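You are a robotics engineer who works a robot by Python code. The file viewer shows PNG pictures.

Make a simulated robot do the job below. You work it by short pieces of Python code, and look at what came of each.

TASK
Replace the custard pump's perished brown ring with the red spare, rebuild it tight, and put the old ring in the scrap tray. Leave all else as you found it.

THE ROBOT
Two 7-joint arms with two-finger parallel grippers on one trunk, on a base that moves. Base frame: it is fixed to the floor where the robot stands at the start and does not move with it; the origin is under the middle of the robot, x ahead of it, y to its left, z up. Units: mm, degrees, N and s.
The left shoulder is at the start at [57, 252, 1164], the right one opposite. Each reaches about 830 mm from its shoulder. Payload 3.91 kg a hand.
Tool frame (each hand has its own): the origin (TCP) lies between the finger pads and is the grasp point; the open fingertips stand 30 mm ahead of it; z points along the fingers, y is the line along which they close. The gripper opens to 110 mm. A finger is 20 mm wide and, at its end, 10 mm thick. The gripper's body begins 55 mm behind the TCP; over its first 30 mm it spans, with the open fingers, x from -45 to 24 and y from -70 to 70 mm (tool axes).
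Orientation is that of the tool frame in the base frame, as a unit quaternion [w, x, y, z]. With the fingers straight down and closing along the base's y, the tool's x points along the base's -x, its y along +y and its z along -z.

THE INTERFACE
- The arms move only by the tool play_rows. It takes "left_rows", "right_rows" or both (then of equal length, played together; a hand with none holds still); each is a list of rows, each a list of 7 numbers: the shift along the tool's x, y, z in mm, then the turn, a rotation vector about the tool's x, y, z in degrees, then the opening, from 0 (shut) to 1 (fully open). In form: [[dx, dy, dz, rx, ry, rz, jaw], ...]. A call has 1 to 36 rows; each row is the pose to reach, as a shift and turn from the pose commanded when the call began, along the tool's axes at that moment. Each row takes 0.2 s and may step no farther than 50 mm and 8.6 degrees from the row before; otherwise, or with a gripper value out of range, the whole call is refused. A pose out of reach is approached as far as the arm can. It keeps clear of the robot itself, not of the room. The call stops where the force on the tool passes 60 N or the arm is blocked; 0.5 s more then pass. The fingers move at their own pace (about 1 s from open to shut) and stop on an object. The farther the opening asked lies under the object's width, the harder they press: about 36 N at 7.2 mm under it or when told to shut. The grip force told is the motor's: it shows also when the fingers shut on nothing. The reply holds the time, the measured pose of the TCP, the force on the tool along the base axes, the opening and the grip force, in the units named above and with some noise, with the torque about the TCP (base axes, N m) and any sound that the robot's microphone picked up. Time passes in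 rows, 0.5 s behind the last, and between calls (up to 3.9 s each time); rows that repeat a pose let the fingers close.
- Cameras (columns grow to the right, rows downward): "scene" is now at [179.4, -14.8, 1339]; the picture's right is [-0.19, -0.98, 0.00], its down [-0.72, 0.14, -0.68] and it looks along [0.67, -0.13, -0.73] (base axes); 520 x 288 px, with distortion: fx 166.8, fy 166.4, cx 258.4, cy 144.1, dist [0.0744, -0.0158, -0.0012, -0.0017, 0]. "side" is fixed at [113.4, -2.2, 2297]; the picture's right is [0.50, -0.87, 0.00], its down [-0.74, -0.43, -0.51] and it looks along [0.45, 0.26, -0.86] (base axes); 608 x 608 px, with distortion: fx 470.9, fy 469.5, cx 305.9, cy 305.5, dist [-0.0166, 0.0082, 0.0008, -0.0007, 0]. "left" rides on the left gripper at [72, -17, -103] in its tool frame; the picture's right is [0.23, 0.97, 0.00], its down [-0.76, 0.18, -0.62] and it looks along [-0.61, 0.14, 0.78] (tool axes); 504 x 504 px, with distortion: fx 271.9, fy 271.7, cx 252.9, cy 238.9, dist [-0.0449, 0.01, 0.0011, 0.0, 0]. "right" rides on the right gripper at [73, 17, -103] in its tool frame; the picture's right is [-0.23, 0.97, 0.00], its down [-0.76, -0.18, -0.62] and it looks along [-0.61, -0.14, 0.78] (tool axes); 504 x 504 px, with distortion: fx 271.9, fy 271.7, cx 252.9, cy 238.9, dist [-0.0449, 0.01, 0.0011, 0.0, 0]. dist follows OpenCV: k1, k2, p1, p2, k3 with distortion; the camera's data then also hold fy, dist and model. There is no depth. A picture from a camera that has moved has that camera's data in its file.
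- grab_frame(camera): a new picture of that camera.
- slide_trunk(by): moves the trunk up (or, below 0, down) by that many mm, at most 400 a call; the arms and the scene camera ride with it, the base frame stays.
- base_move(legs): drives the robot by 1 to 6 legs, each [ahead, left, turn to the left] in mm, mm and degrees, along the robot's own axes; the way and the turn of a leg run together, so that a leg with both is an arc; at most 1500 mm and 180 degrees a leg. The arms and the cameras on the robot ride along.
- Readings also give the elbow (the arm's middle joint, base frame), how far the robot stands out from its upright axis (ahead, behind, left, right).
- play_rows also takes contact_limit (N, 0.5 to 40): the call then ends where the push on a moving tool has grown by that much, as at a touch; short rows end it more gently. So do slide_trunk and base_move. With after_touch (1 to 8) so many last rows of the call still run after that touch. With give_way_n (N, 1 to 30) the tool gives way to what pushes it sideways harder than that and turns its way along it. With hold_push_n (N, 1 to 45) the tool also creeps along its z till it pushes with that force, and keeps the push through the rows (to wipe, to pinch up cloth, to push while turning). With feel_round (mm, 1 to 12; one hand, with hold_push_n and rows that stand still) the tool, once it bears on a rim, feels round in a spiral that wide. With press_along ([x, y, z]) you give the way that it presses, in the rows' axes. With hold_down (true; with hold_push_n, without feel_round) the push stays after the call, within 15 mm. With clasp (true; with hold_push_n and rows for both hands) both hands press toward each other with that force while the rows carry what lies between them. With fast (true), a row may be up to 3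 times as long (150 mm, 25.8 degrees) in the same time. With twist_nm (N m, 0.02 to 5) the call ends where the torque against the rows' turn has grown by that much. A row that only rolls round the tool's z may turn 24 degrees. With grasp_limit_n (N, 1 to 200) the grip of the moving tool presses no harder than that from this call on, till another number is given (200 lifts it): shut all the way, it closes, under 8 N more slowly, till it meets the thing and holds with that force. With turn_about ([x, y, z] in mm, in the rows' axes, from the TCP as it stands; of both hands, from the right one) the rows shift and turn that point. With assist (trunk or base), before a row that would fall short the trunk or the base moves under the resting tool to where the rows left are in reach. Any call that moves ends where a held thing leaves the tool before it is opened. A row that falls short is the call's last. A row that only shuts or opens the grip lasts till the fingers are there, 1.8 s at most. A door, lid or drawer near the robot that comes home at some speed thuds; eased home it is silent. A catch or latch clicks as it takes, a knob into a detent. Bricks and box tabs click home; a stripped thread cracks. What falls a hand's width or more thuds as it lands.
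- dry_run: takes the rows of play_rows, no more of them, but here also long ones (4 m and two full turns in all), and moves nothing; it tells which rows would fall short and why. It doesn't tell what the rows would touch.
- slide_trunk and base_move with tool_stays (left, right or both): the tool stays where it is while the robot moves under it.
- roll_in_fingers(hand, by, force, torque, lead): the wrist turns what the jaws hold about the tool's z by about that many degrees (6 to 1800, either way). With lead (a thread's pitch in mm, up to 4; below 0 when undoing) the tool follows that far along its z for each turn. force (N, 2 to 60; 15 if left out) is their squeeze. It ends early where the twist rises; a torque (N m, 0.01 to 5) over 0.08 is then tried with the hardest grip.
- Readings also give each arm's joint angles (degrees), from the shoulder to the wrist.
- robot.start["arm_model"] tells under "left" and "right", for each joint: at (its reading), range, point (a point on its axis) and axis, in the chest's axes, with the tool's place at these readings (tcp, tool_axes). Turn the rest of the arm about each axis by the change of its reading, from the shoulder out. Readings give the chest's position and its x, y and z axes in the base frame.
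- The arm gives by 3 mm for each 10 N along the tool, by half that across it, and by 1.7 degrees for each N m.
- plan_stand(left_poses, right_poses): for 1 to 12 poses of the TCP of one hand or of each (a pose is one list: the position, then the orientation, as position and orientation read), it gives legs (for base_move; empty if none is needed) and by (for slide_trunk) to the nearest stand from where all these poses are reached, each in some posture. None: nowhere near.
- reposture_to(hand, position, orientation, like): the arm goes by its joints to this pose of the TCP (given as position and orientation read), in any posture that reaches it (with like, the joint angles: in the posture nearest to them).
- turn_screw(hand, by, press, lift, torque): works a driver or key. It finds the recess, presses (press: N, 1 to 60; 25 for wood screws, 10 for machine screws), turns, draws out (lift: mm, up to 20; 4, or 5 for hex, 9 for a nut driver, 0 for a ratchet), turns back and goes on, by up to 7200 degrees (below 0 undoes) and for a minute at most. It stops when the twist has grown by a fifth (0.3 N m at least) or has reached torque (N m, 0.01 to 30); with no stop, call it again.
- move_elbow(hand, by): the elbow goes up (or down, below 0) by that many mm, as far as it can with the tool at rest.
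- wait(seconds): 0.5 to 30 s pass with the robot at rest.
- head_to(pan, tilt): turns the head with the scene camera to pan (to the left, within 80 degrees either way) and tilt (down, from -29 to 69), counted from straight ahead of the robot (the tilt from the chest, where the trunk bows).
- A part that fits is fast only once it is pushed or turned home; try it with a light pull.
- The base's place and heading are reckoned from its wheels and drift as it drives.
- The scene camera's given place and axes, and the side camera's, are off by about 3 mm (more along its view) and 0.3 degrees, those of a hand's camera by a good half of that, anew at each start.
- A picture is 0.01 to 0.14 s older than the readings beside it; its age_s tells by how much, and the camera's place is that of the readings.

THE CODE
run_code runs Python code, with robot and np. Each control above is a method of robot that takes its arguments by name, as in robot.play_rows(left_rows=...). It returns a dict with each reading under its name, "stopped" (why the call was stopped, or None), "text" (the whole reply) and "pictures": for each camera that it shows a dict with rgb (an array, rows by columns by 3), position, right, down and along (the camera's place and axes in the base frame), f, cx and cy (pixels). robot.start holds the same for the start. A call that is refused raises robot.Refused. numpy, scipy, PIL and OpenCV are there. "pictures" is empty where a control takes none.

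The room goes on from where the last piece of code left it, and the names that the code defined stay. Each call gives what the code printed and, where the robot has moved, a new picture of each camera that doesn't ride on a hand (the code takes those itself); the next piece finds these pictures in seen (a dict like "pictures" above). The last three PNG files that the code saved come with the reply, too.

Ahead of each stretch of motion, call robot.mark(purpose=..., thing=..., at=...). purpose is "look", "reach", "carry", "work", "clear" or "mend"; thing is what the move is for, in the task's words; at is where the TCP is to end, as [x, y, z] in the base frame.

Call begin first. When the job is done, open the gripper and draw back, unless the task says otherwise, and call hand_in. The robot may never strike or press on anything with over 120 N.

Request:
begin()

```text
The code runs in /workdir/runs/start0.
time_s: 0.0
left_position: [480.8, 123.0, 1181.7]
left_orientation: [0.002, 0.0, 1.0, -0.002]
left_contact_force: [-0.4, 0.1, 0.4]
left_torque: [-0.01, -0.01, -0.02]
left_grip_width: 110.1
left_grasp_force: 0.1
left_joint angles: [135.2, 28.1, -82.9, 91.6, -70.3, 106.0, -112.6]
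left_elbow: [340.2, 383.5, 1279.5]
right_position: [398.3, -168.2, 1176.8]
right_orientation: [0.0, -0.001, 1.0, 0.0]
right_contact_force: [0.7, 0.7, -0.4]
right_torque: [-0.02, 0.0, 0.0]
right_grip_width: 109.9
right_grasp_force: 0.0
right_joint angles: [130.1, 39.6, -71.8, 112.6, -66.4, 110.4, -100.7]
right_elbow: [317.4, -441.6, 1248.3]
trunk travel left (down, up): [-425.0, 89.0]
robot x, y, heading: [-0.8, 2.5, 0.3]
stands out: [529.0, 280.0, 452.0, 513.0]
chest position: [39.4, 0.1, 1173.0]
chest axes: [[0.913, 0.0, -0.4079], [0.0, 1.0, 0.0], [0.4079, 0.0, 0.913]]
head pan, tilt: [-10.7, 47.2]
at 0 s; pictures: scene, side
```

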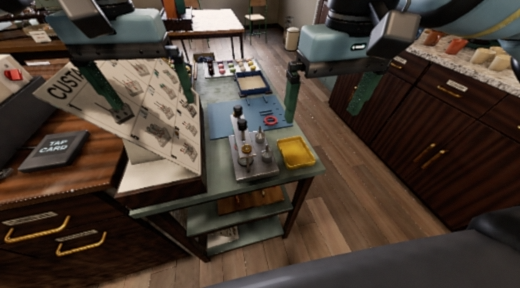

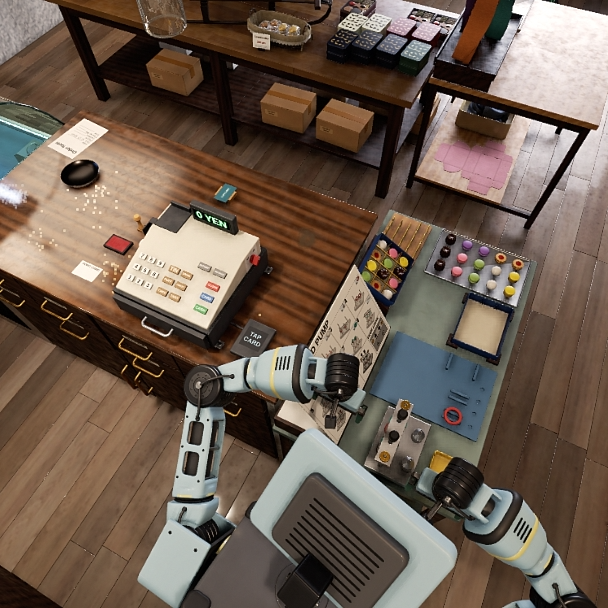

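```python
from PIL import Image
import numpy as np, cv2
def save(p,name,scale=1,box=None):
    im=Image.fromarray(np.asarray(p['rgb']).astype('uint8'))
    if box: im=im.crop(box)
    if scale!=1: im=im.resize((int(im.width*scale),int(im.height*scale)),Image.LANCZOS)
    im.save(name)
P={}
for c in ['scene','side','left','right']:
    r=robot.grab_frame(camera=c)
    P[c]=r['pictures'][c]
    print({k:v for k,v in P[c].items() if k!='rgb'})
print(robot.start.keys())
save(P['left'],'l.png',2);save(P['right'],'r.png',2);save(P['side'],'s.png',4,(270,260,540,530))
```

```text
{'position': array([ 179.4,  -14.8, 1339. ]), 'right': array([-0.1858, -0.9826,  0.    ]), 'down': array([-0.7214,  0.1364, -0.679 ]), 'along': array([ 0.6672, -0.1261, -0.7341]), 'f': 166.8, 'cx': 258.4, 'cy': 144.1, 'fy': 166.4, 'dist': array([ 0.0744, -0.0158, -0.0012, -0.0017,  0.    ]), 'model': 'radial', 'age_s': 0.037}
{'position': array([ 1.134e+02, -2.200e+00,  2.297e+03]), 'right': array([ 0.4972, -0.8677,  0.    ]), 'down': array([-0.7445, -0.4266, -0.5135]), 'along': array([ 0.4455,  0.2553, -0.8581]), 'f': 470.9, 'cx': 305.9, 'cy': 305.5, 'fy': 469.5, 'dist': array([-0.0166,  0.0082,  0.0008, -0.0007,  0.    ]), 'model': 'radial', 'age_s': 0.085}
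{'position': array([ 408.4,  106.1, 1286.1]), 'right': array([-0.2282,  0.9737, -0.0011]), 'down': array([0.7615, 0.1792, 0.6229]), 'along': array([ 0.6066,  0.1413, -0.7823]), 'f': 271.9, 'cx': 252.9, 'cy': 238.9, 'fy': 271.7, 'dist': array([-0.0449,  0.01  ,  0.0011,  0.    ,  0.    ]), 'model': 'radial', 'age_s': 0.038}
{'position': array([ 323.7, -151.9, 1280. ]), 'right': array([ 0.2273,  0.9738, -0.0011]), 'down': array([ 0.7613, -0.1769,  0.6238]), 'along': array([ 0.6073, -0.1426, -0.7815]), 'f': 271.9, 'cx': 252.9, 'cy': 238.9, 'fy': 271.7, 'dist': array([-0.0449,  0.01  ,  0.0011,  0.    ,  0.    ]), 'model': 'radial', 'age_s': 0.021}
dict_keys(['stopped', 'text', 'time_s', 'left_position', 'left_orientation', 'left_contact_force', 'left_torque', 'left_grip_width', 'left_grasp_force', 'left_joint angles', 'left_elbow', 'right_position', 'right_orientation', 'right_contact_force', 'right_torque', 'right_grip_width', 'right_grasp_force', 'right_joint angles', 'right_elbow', 'trunk travel left (down, up)', 'robot x, y, heading', 'stands out', 'chest position', 'chest axes', 'head pan, tilt', 'pictures', 'arm_model'])
at 0 s; pictures: l.png, r.png, s.png
```

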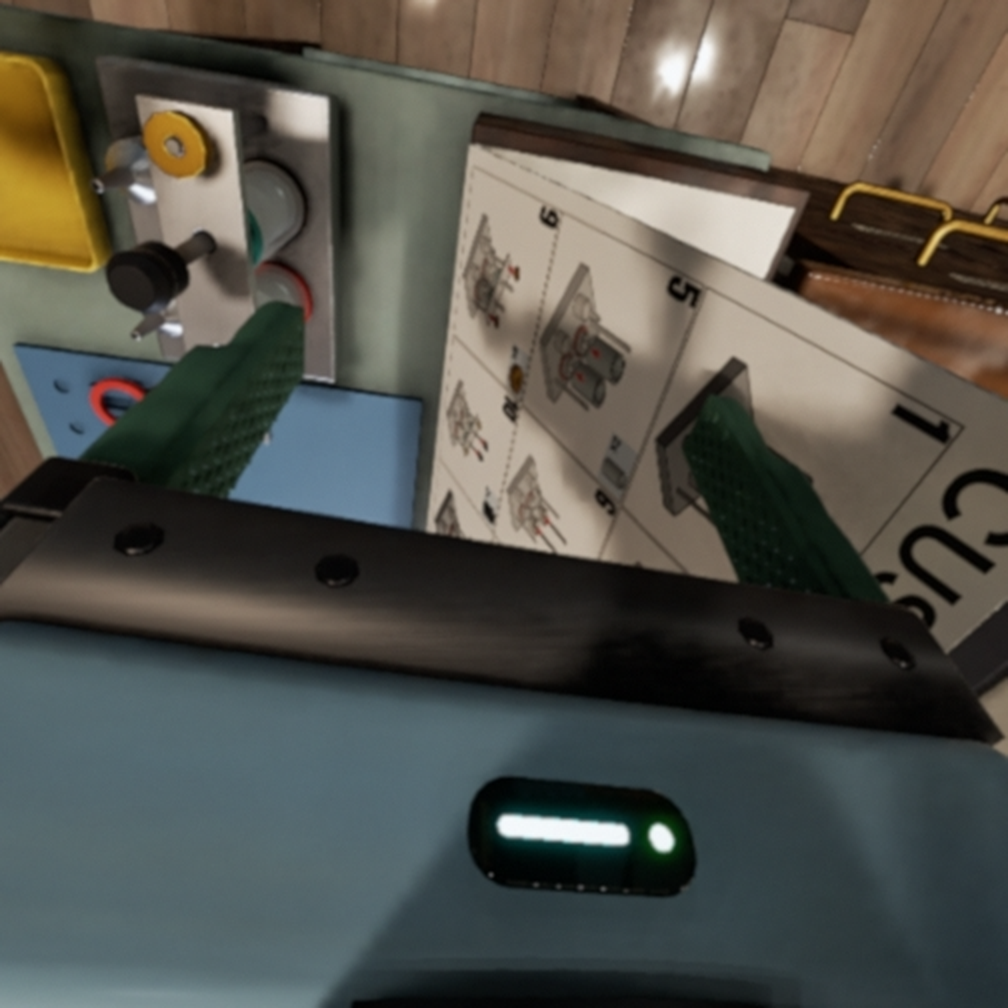

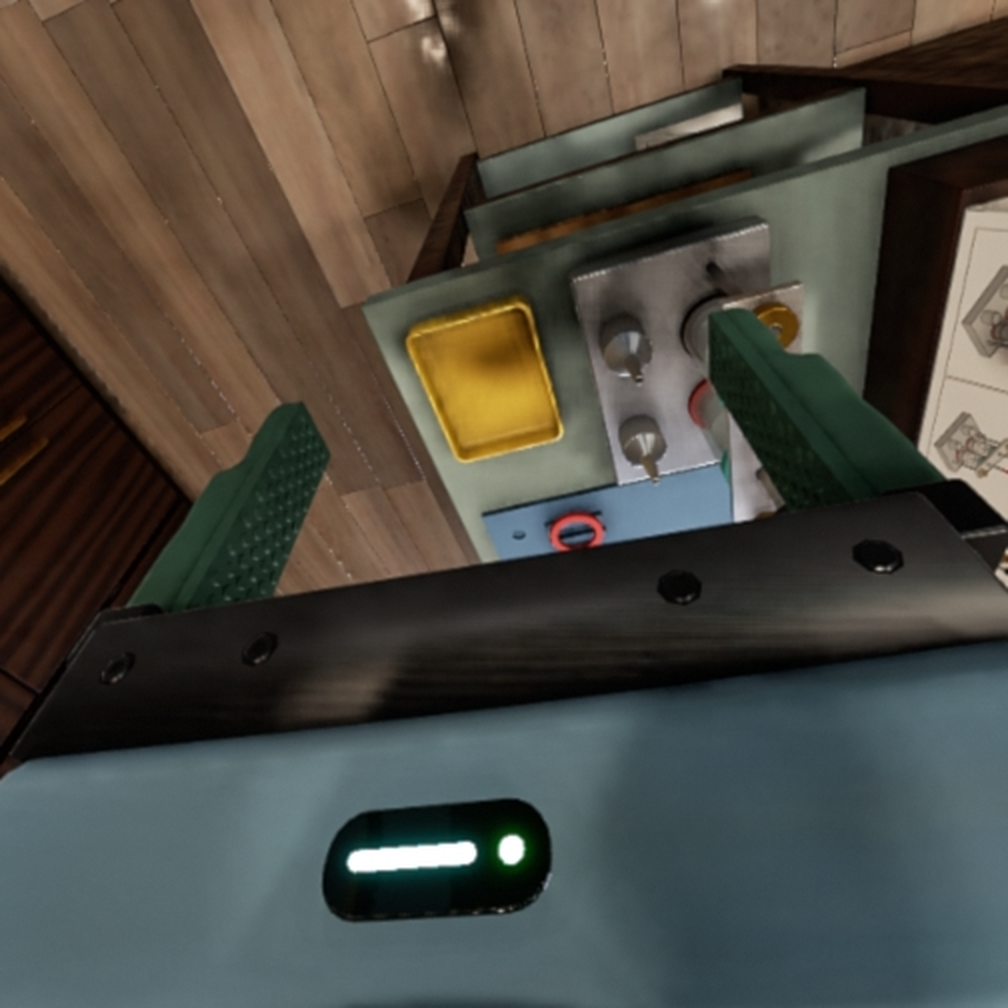

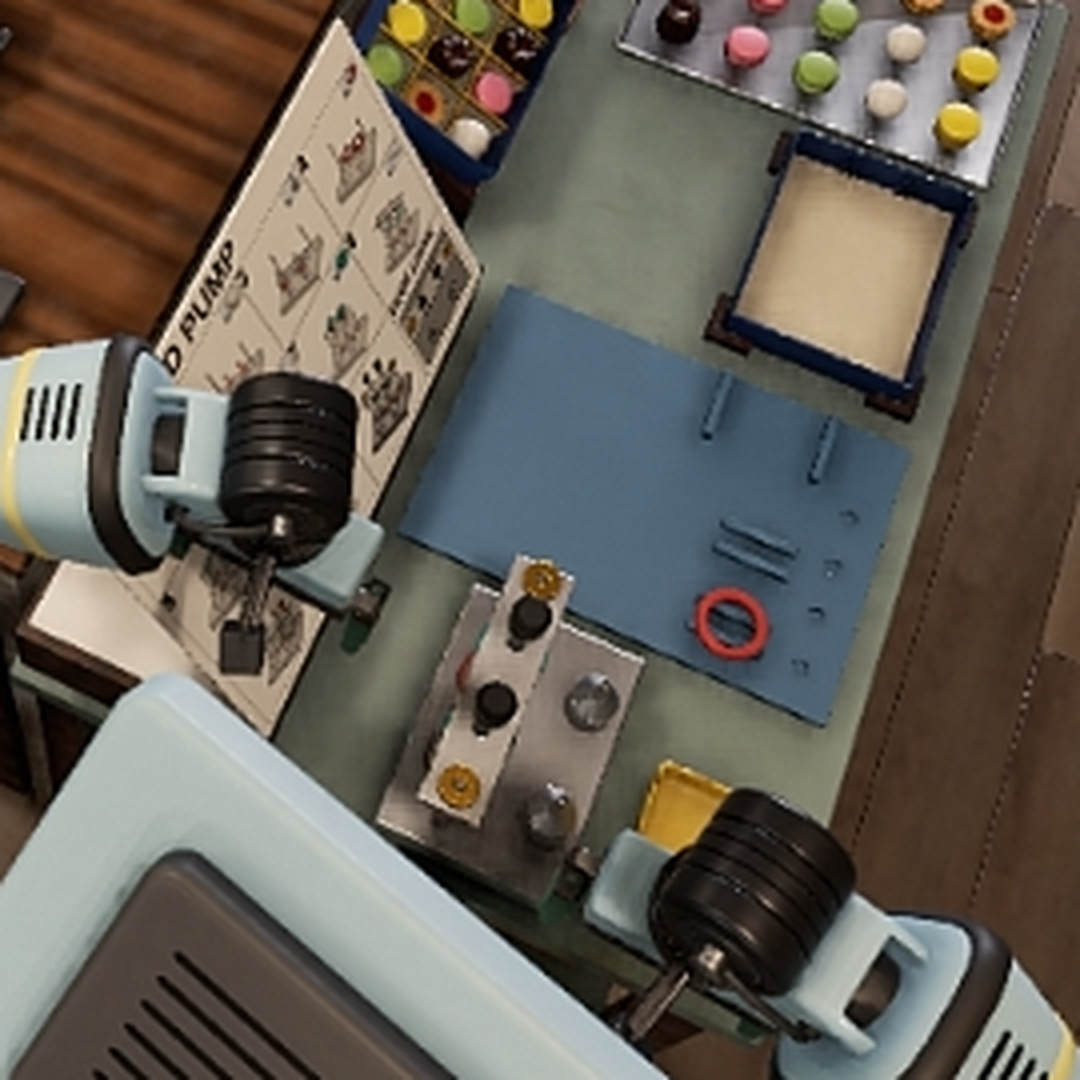

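```python
save(P['scene'],'a.png',5,(20,40,220,220));save(P['scene'],'b.png',8,(195,80,325,200));save(P['left'],'c.png',6,(20,10,190,230))
```

```text
at 0 s; pictures: a.png, b.png, c.png
```

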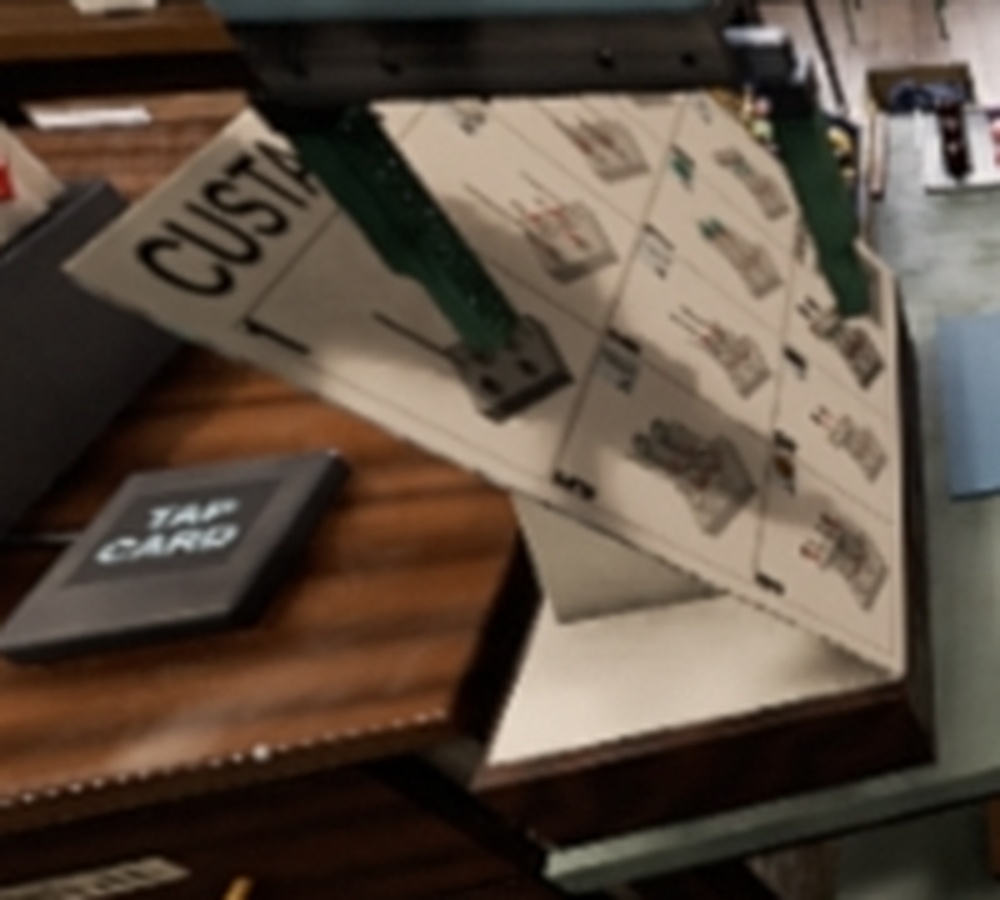

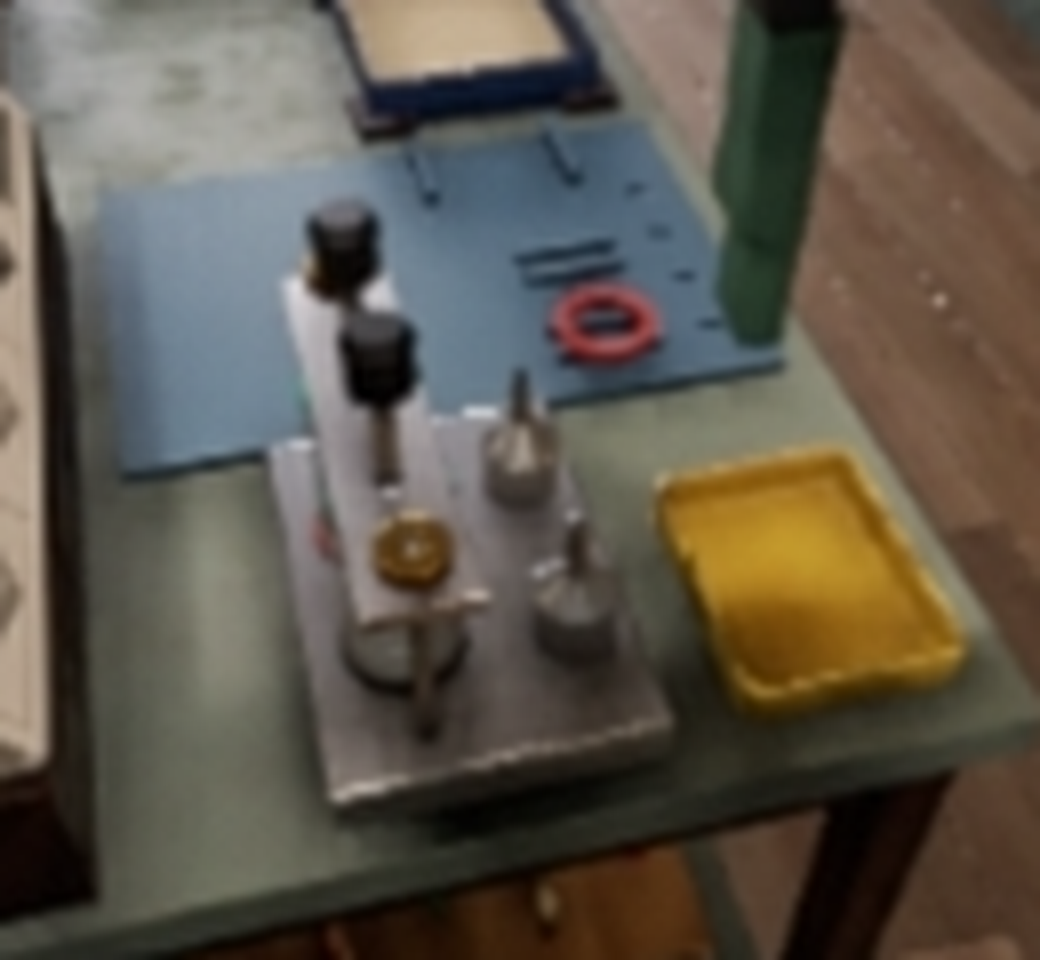

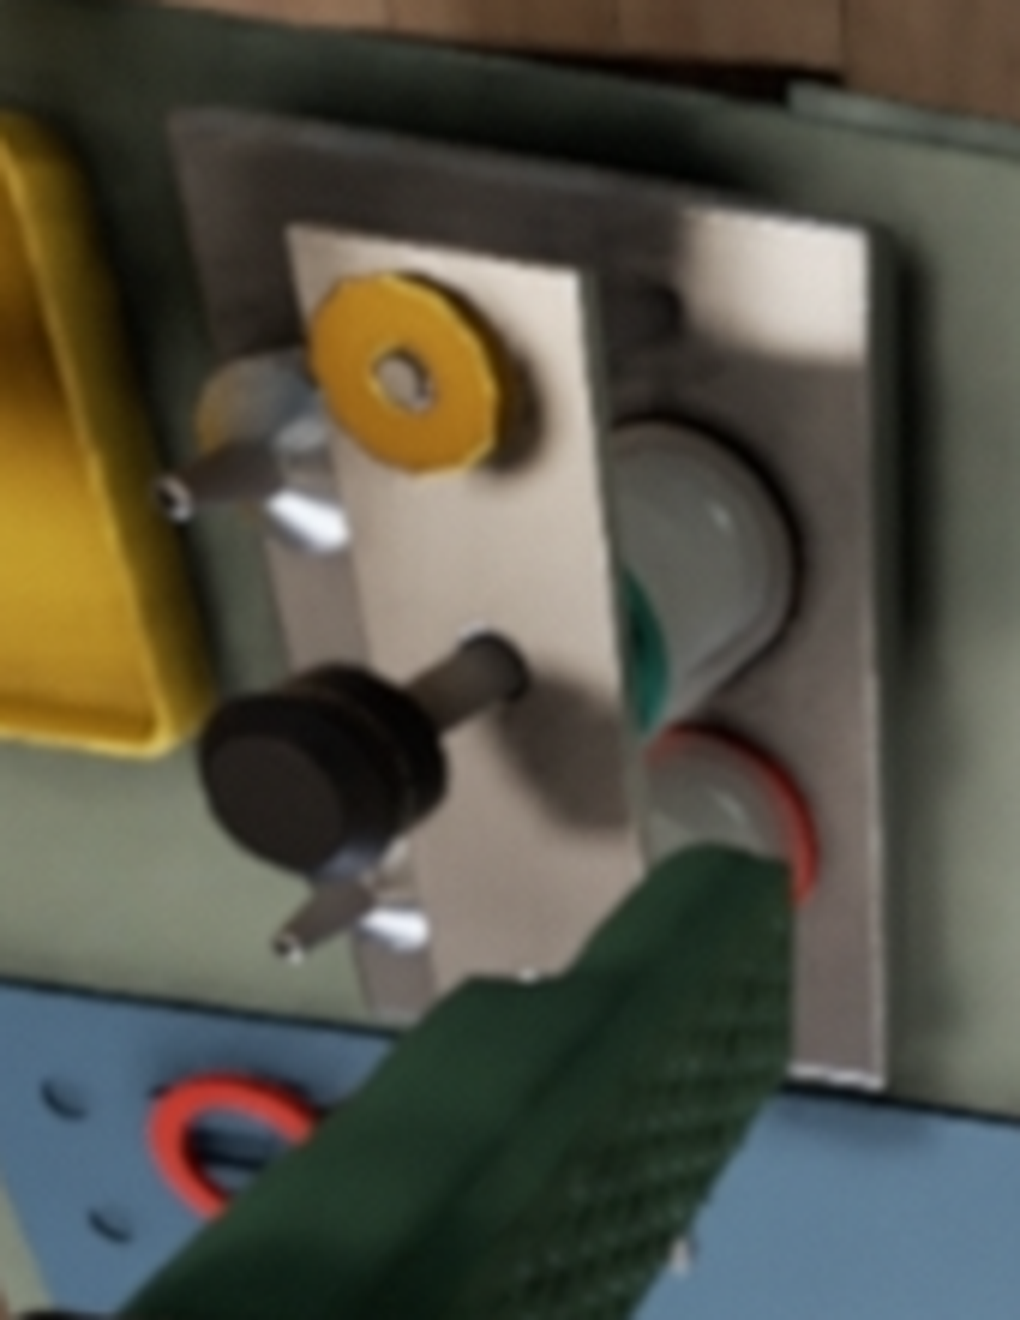

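```python
from scipy.spatial.transform import Rotation as Rot
from scipy.optimize import least_squares
def Kof(p): return np.array([[p['f'],0,p['cx']],[0,p.get('fy',p['f']),p['cy']],[0,0,1]],float)
def Rof(p):
    R=np.array([p['right'],p['down'],p['along']],float)
    u,s,vt=np.linalg.svd(R); return u@vt
def proj(p,X):
    X=np.atleast_2d(np.asarray(X,float)); R=Rof(p)
    Xc=(X-p['position'])@R.T
    x=Xc[:,0]/Xc[:,2];y=Xc[:,1]/Xc[:,2]
    k1,k2,p1,p2,k3=p['dist']; r2=x*x+y*y; f=1+k1*r2+k2*r2**2+k3*r2**3
    xd=x*f+2*p1*x*y+p2*(r2+2*x*x); yd=y*f+p1*(r2+2*y*y)+2*p2*x*y
    return np.stack([p['f']*xd+p['cx'],p['fy']*yd+p['cy']],1)
def ray(p,uv):
    n=cv2.undistortPointsIter(np.array([[uv]],float),Kof(p),np.array(p['dist'],float),None,None,(3,100,1e-9))[0,0]
    d=Rof(p).T@np.array([n[0],n[1],1.]); return d/np.linalg.norm(d)
def onz(p,uv,z):
    d=ray(p,uv);o=np.array(p['position'],float); return o+d*(z-o[2])/d[2]
def tri(obs):
    A=np.zeros((3,3));b=np.zeros(3)
    for p,uv in obs:
        d=ray(p,uv);M=np.eye(3)-np.outer(d,d);A+=M;b+=M@p['position']
    X=np.linalg.solve(A,b)
    r=least_squares(lambda X:np.concatenate([proj(p,X)[0]-uv for p,uv in obs]),X)
    return r.x.round(1),np.round(r.fun,1)
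def cp(uv,box,s): return (box[0]+(uv[0]+.5)/s-.5,box[1]+(uv[1]+.5)/s-.5)
L=lambda u,v:(P['left'],cp((u,v),(20,10),6))
L2=lambda u,v:(P['left'],cp((u,v),(0,0),2))
R2=lambda u,v:(P['right'],cp((u,v),(0,0),2))
S=lambda u,v:(P['side'],cp((u,v),(270,260),4))
C=lambda u,v:(P['scene'],cp((u,v),(195,80),8))
print('nut near',tri([L(402,378),R2(778,328),S(458,786),C(413,548)]))
print('base NL',tri([L(866,232),R2(766,224),S(378,821),C(335,797)]))
print('base NR',tri([L(170,115),R2(574,279),C(670,718)]))
print('base FL',tri([L(884,1082),S(476,587),C(271,448)]))
print('base FR',tri([R2(619,484),S(643,659),C(545,405)]))
print('plate NL',tri([L(580,272),R2(802,285),S(418,797),C(360,622)]))
print('plate NR',tri([L(290,228),R2(722,302),S(476,825),C(487,597)]))
print('knob near',tri([L(272,790),S(497,706),C(378,333)]))
print('knob far',tri([S(533,617),C(343,220)]))
print('nut far',tri([S(541,579),C(335,265)]))
print('ring',tri([R2(577,531),S(731,623),C(606,319),L2(120,402)]))
print('noz near',tri([L(175,497),R2(639,380),C(575,518)]))
print('noz far',tri([L(288,945),R2(657,479),C(521,372)]))
print('mat NR',tri([R2(484,514),S(826,724),C(785,362),L2(15,345)]))
print('mat NL',tri([S(400,535),C(122,473),L2(422,399)]))
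print('mat FL',tri([S(510,284),C(100,190)]))
print('mat FR',tri([S(909,452),C(645,124)]))
```

```text
nut near (array([ 473.2,  -35.5, 1002.2]), array([ 0.1, -0.2, -0. ,  1.6, -0.9,  2. , -0.6,  1.3]))
base NL (array([454. ,   1.9, 883.5]), array([-1. ,  1.4,  0.7,  0.1, -1.2,  2.2,  0. ,  1.7]))
base NR (array([ 461.7, -133.8,  887. ]), array([-0.5,  0.4,  0.5,  0.2,  0.2,  1.9]))
base FL (array([655.8,  14.3, 880.1]), array([-0.4,  1. , -0.6,  0.8, -0.1,  1.3]))
base FR (array([ 670.8, -122.1,  875.3]), array([-0.1,  0.5,  0.1,  0.5, -0.8,  0.7]))
plate NL (array([457.6, -16. , 984. ]), array([-0.9,  1.4,  0.6, -0.3, -0.8,  2.3, -0.1,  1.8]))
plate NR (array([459.8, -59.4, 984.1]), array([-0.1,  0.3,  0.6,  1.4, -0.4,  2.7, -0.1,  1.9]))
knob near (array([ 519.7,  -34. , 1056.7]), array([-0.4,  0.8, -0.8,  1.2, -0.4,  1.4]))
knob far (array([ 591.1,  -30.8, 1056.2]), array([ 0.1,  0. , -0.1,  0. ]))
nut far (array([ 641.1,  -26.3, 1000.3]), array([ 0.3,  0.2, -0.4,  0.1]))
ring (array([ 722.2, -171. ,  877.9]), array([-0.2,  0.8, -0.6,  2.7,  0.3,  1.6,  0.4,  1.6]))
noz near (array([ 514.4, -104.6,  954.6]), array([-0.5,  0.7,  0.5, -0.1,  0.4,  2.1]))
noz far (array([603.6, -98.5, 955.1]), array([-0.3,  0.2,  0.1,  0.3, -0.3,  1.6]))
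mat NR (array([ 693.6, -263.2,  860.1]), array([-0.2,  0.9, -0.7,  2. , -0.1,  1. ,  0.3,  0.8]))
mat NL (array([671.2,  87.5, 859.1]), array([-1.4,  0.9,  0.3,  1.7, -0.7,  1.4]))
mat FL (array([924.8, 101.3, 865.9]), array([ 0.1,  0. , -0.1,  0. ]))
mat FR (array([ 947. , -248. ,  861.3]), array([ 0.2,  0.2, -0.5, -0. ]))
at 0 s; pictures: none, as the robot has not moved
```

```python
A=lambda u,v:(P['scene'],cp((u,v),(20,40),5))
bn,e=tri([A(903,678),S(272,738),L2(470,144)]);print(bn,e)
bf,e=tri([A(892,268),S(483,268)]);print(bf,e)
# top near: scene only; top far: side only
u=(bf-bn)/np.linalg.norm(bf-bn)
def f(x):
    tn=x; tf=x+(bf-bn)
    return np.concatenate([proj(P['scene'],tn)[0]-A(65,268)[1],proj(P['side'],tf)[0]-S(338,17)[1],[0.2*np.dot(tn-bn,u)]])
r=least_squares(f,bn+[0,200,200]);tn=r.x;print(tn,r.fun,np.linalg.norm(tn-bn),np.linalg.norm(bf-bn))
def rect(p,o,ex,ey,w,h,s):
    xs,ys=np.meshgrid(np.arange(int(w*s))/s,np.arange(int(h*s))/s)
    X=o+xs[...,None]*ex+ys[...,None]*ey
    uv=proj(p,X.reshape(-1,3)).reshape(xs.shape+(2,)).astype('float32')
    return cv2.remap(np.asarray(p['rgb']).astype('uint8'),uv[...,0],uv[...,1],cv2.INTER_CUBIC)
v=(bn-tn)/np.linalg.norm(bn-tn)
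W=np.linalg.norm(bf-bn);H=np.linalg.norm(tn-bn)
for c in ['side','scene','left']:
    Image.fromarray(rect(P[c],tn,u,v,W,H,2.5)).save(f'm_{c}.png')
```

```text
[451.   94.7 949.4] [-0.7 -0.1 -2.2  2.1 -0.8  0.8]
[881.4 120.5 947.1] [-0.1  0.   0.1  0. ]
[ 445.5156882   243.00072067 1206.30145842] [-0.50657067  0.93756749  2.07946138 -0.89966622  0.40578878] 296.6842442163569 431.1787216456768
at 0 s; pictures: m_side.png, m_scene.png, m_left.png
```

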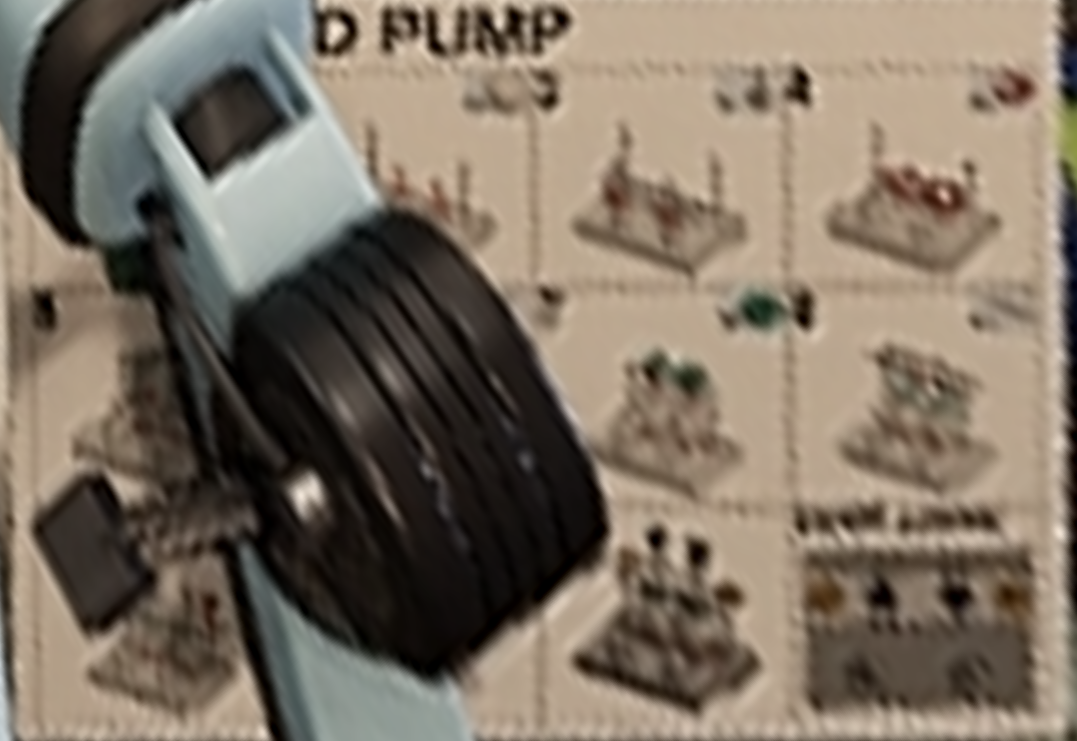

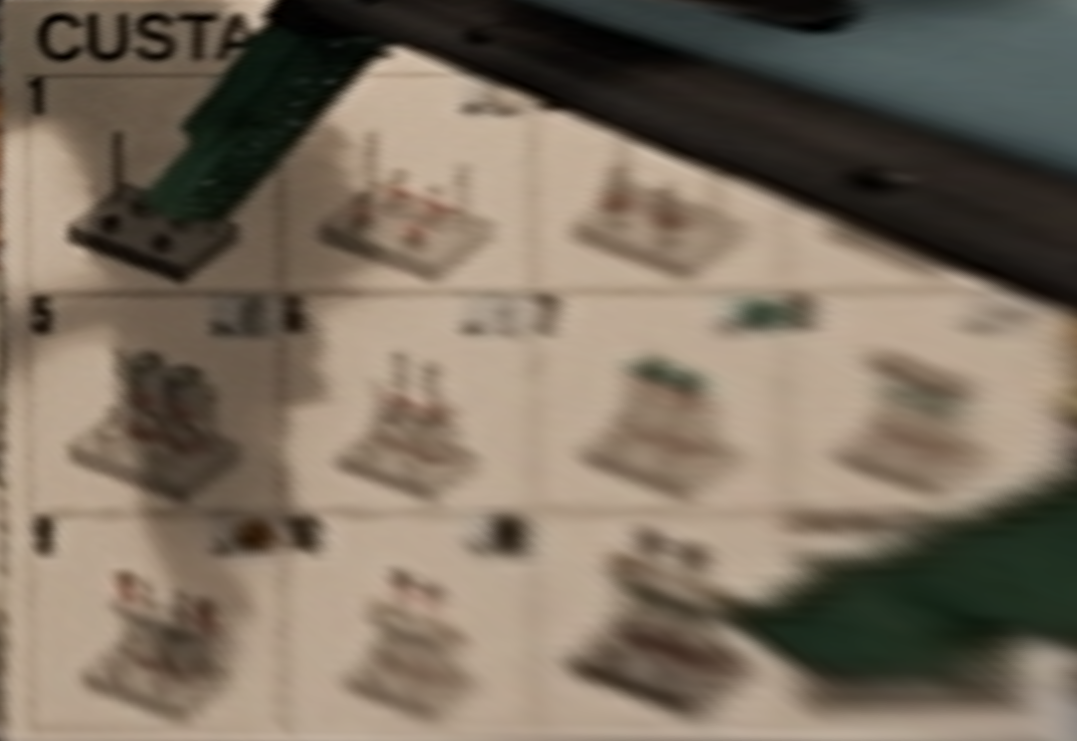

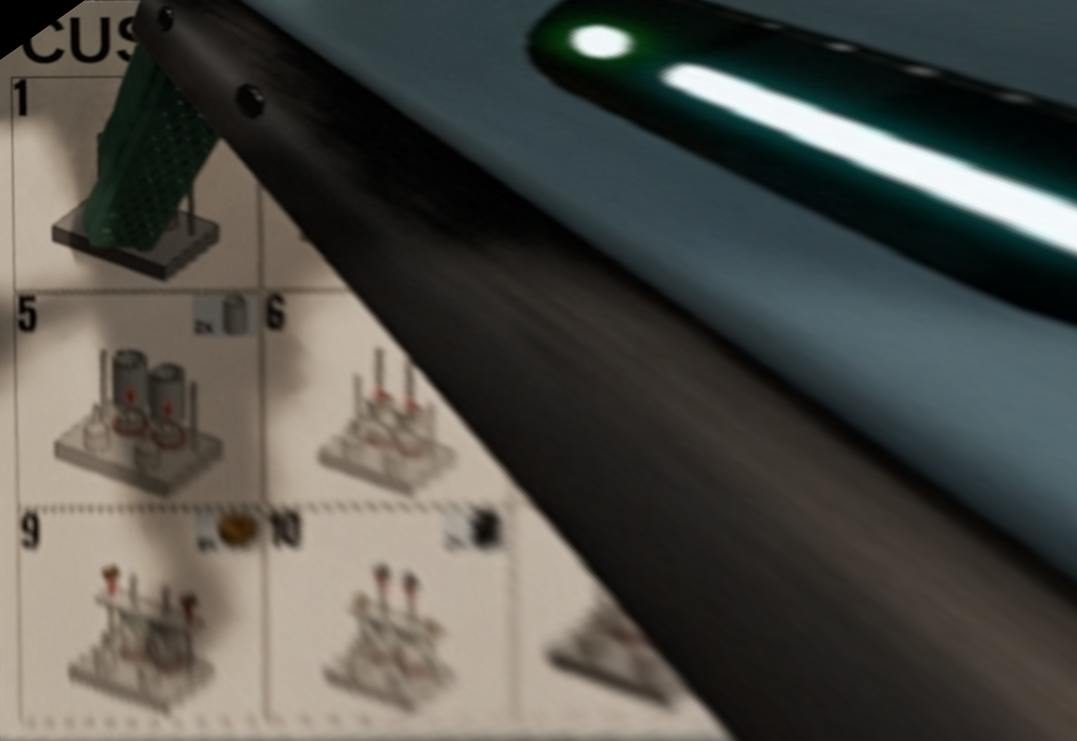

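```python
def avg(c,n=6):
    ps=[robot.grab_frame(camera=c)['pictures'][c] for i in range(n)]
    p=dict(ps[-1]); p['rgb']=np.mean([np.asarray(q['rgb'],float) for q in ps],0).round().astype('uint8')
    for k in ['position','right','down','along']: p[k]=np.mean([q[k] for q in ps],0)
    return p
P0={c:avg(c) for c in ['left','right','side','scene']}
def enh(a,lo=1,hi=99.5):
    a=a.astype(float);l,h=np.percentile(a,lo),np.percentile(a,hi);return np.clip((a-l)/(h-l)*255,0,255).astype('uint8')
im=rect(P0['left'],tn+v*110,u,v,230,190,5)
Image.fromarray(enh(im,5,99)).save('a.png')
save(P0['right'],'b.png',6,(190,90,420,290))
print(robot.start['arm_model']['right'])
```

```text
{'at': [130.06, 39.58, -71.85, 112.55, -66.42, 110.44, -100.7], 'range': [[-66.0, 170.0], [-23.0, 147.0], [-147.0, 147.0], [2.0, 144.0], [-164.0, 164.0], [-115.0, 115.0], [-172.0, 172.0]], 'point': [[20.0, -182.0, 0.0], [20.0, -252.0, 0.0], [78.9, -315.6, 49.5], [224.2, -442.1, 183.9], [245.2, -360.8, 243.2], [248.7, -168.5, 324.6], [271.1, -168.5, 274.4]], 'axis': [[0.0, -1.0, 0.0], [0.6436, 0.0, -0.7654], [0.5899, -0.6372, 0.496], [-0.7635, -0.2401, 0.5996], [0.0166, 0.9207, 0.3898], [-0.8971, 0.1858, -0.4008], [0.4079, 0.0, -0.913]], 'slides': [False, False, False, False, False, False, False], 'tcp': [326.2, -168.5, 151.2], 'tool_axes': [[-0.913, 0.0001, -0.4079], [0.0001, 1.0, 0.0001], [0.4079, 0.0, -0.913]]}
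at 0 s; pictures: a.png, b.png
```

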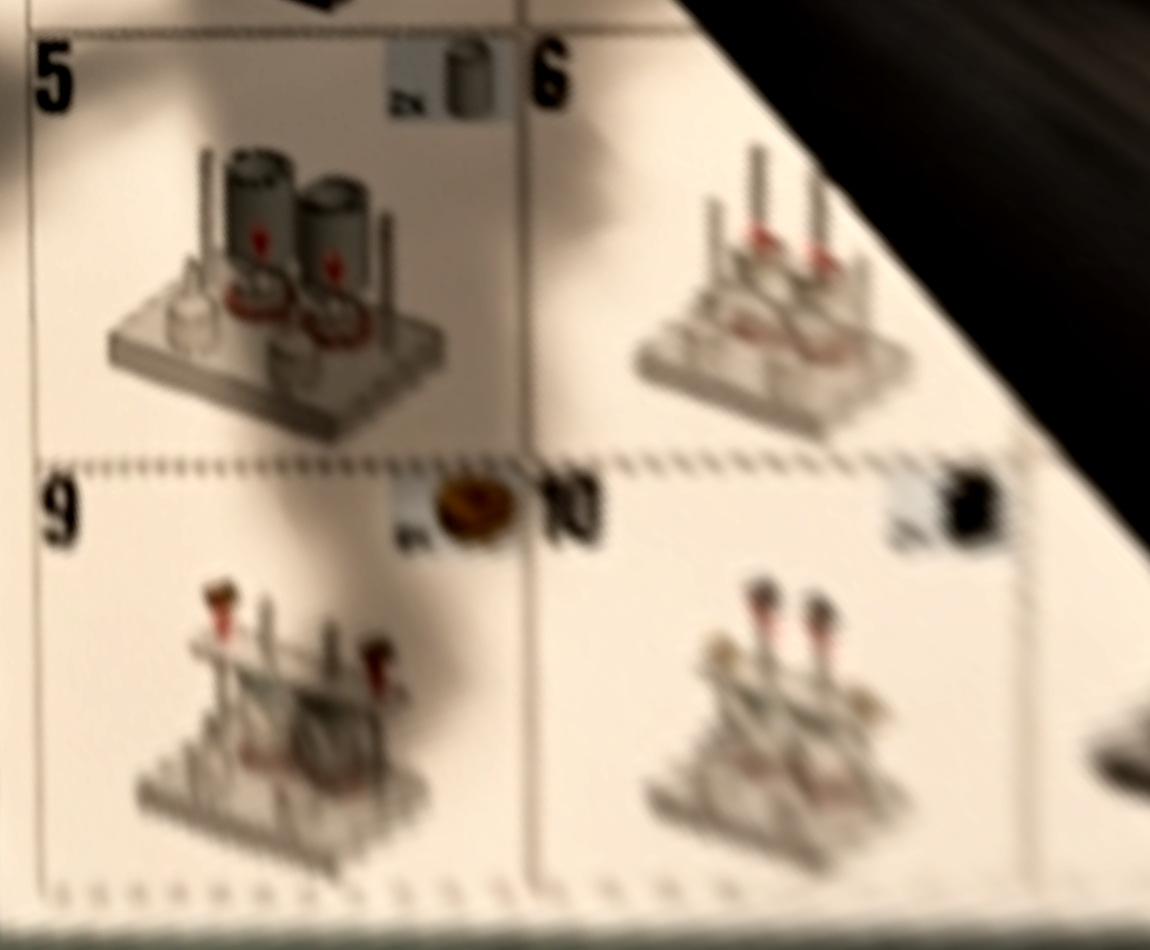

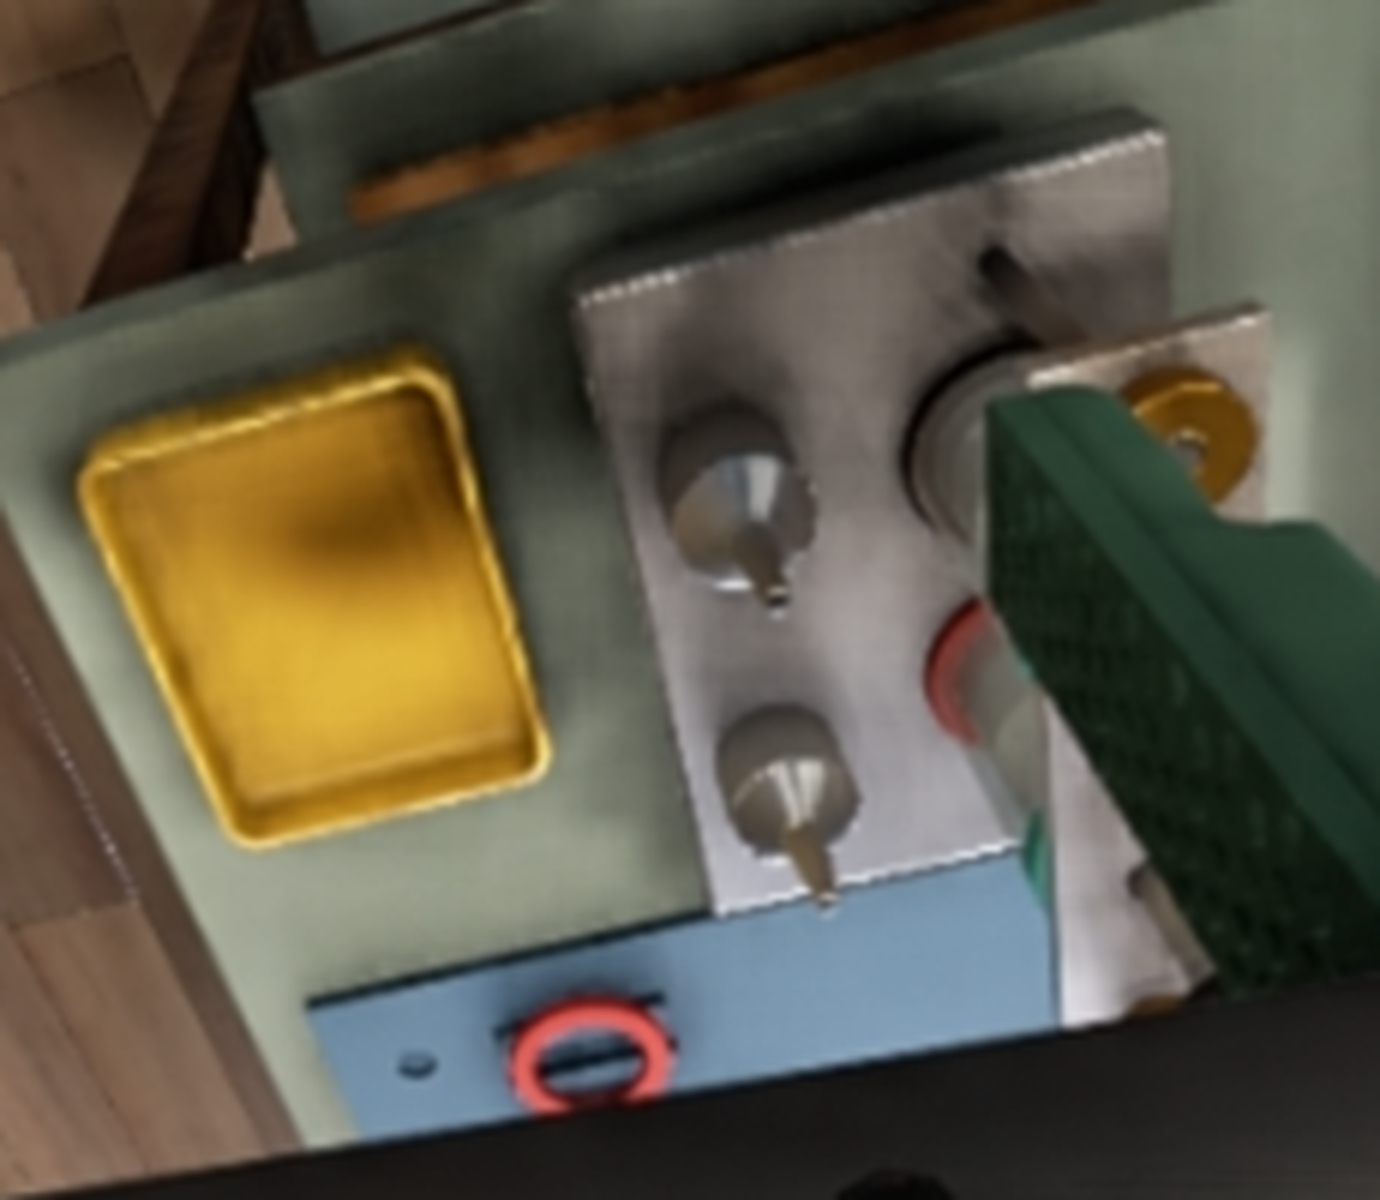

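```python
def q2R(q): return Rot.from_quat([q[1],q[2],q[3],q[0]]).as_matrix()
def R2q(R):
    q=Rot.from_matrix(R).as_quat(); return [q[3],q[0],q[1],q[2]]
st=robot.start
Rr=q2R(st['right_orientation']);pr=np.array(st['right_position'])
p=P0['right']
for name,uv in dict(tipin=(711,315),tipout=(752,311),step0=(786,352),step1=(820,357),up=(925,480),tip2in=(301,403),tip2out=(279,405),s2a=(240,463),s2b=(218,474),up2=(128,606)).items():
    d=Rr.T@ray(p,cp(uv,(0,0),2));o=Rr.T@(p['position']-pr)
    print(name,(o+d*(10-o[0])/d[0]).round(1),(o+d*(7-o[0])/d[0]).round(1))
print(o)
save(P0['left'],'a.png',5,(0,130,200,300))
save(P0['side'],'b.png',10,(355,385,465,495))
save(P0['side'],'c.png',9,(410,340,510,450))
```

```text
tipin [10.  55.6 32.3] [ 7.  57.4 38.6]
tipout [10.  65.2 29.8] [ 7.  67.4 36. ]
step0 [10.  64.4  6.5] [ 7.  66.6 11.6]
step1 [10.  69.6  1.8] [ 7.  72.1  6.7]
up [ 10.   67.4 -39.4] [  7.   69.8 -36.4]
tip2in [ 10.  -59.9  32.4] [  7.  -63.5  38.7]
tip2out [ 10.  -67.7  34.3] [  7.  -71.6  40.7]
s2a [ 10.  -68.5   6.2] [  7.  -72.4  11.2]
s2b [ 10.  -73.4   3.1] [  7.  -77.6   8. ]
up2 [ 10.  -74.1 -38.1] [  7.  -78.3 -35.1]
[  74.56725083   16.44916725 -103.2       ]
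at 0 s; pictures: a.png, b.png, c.png
```

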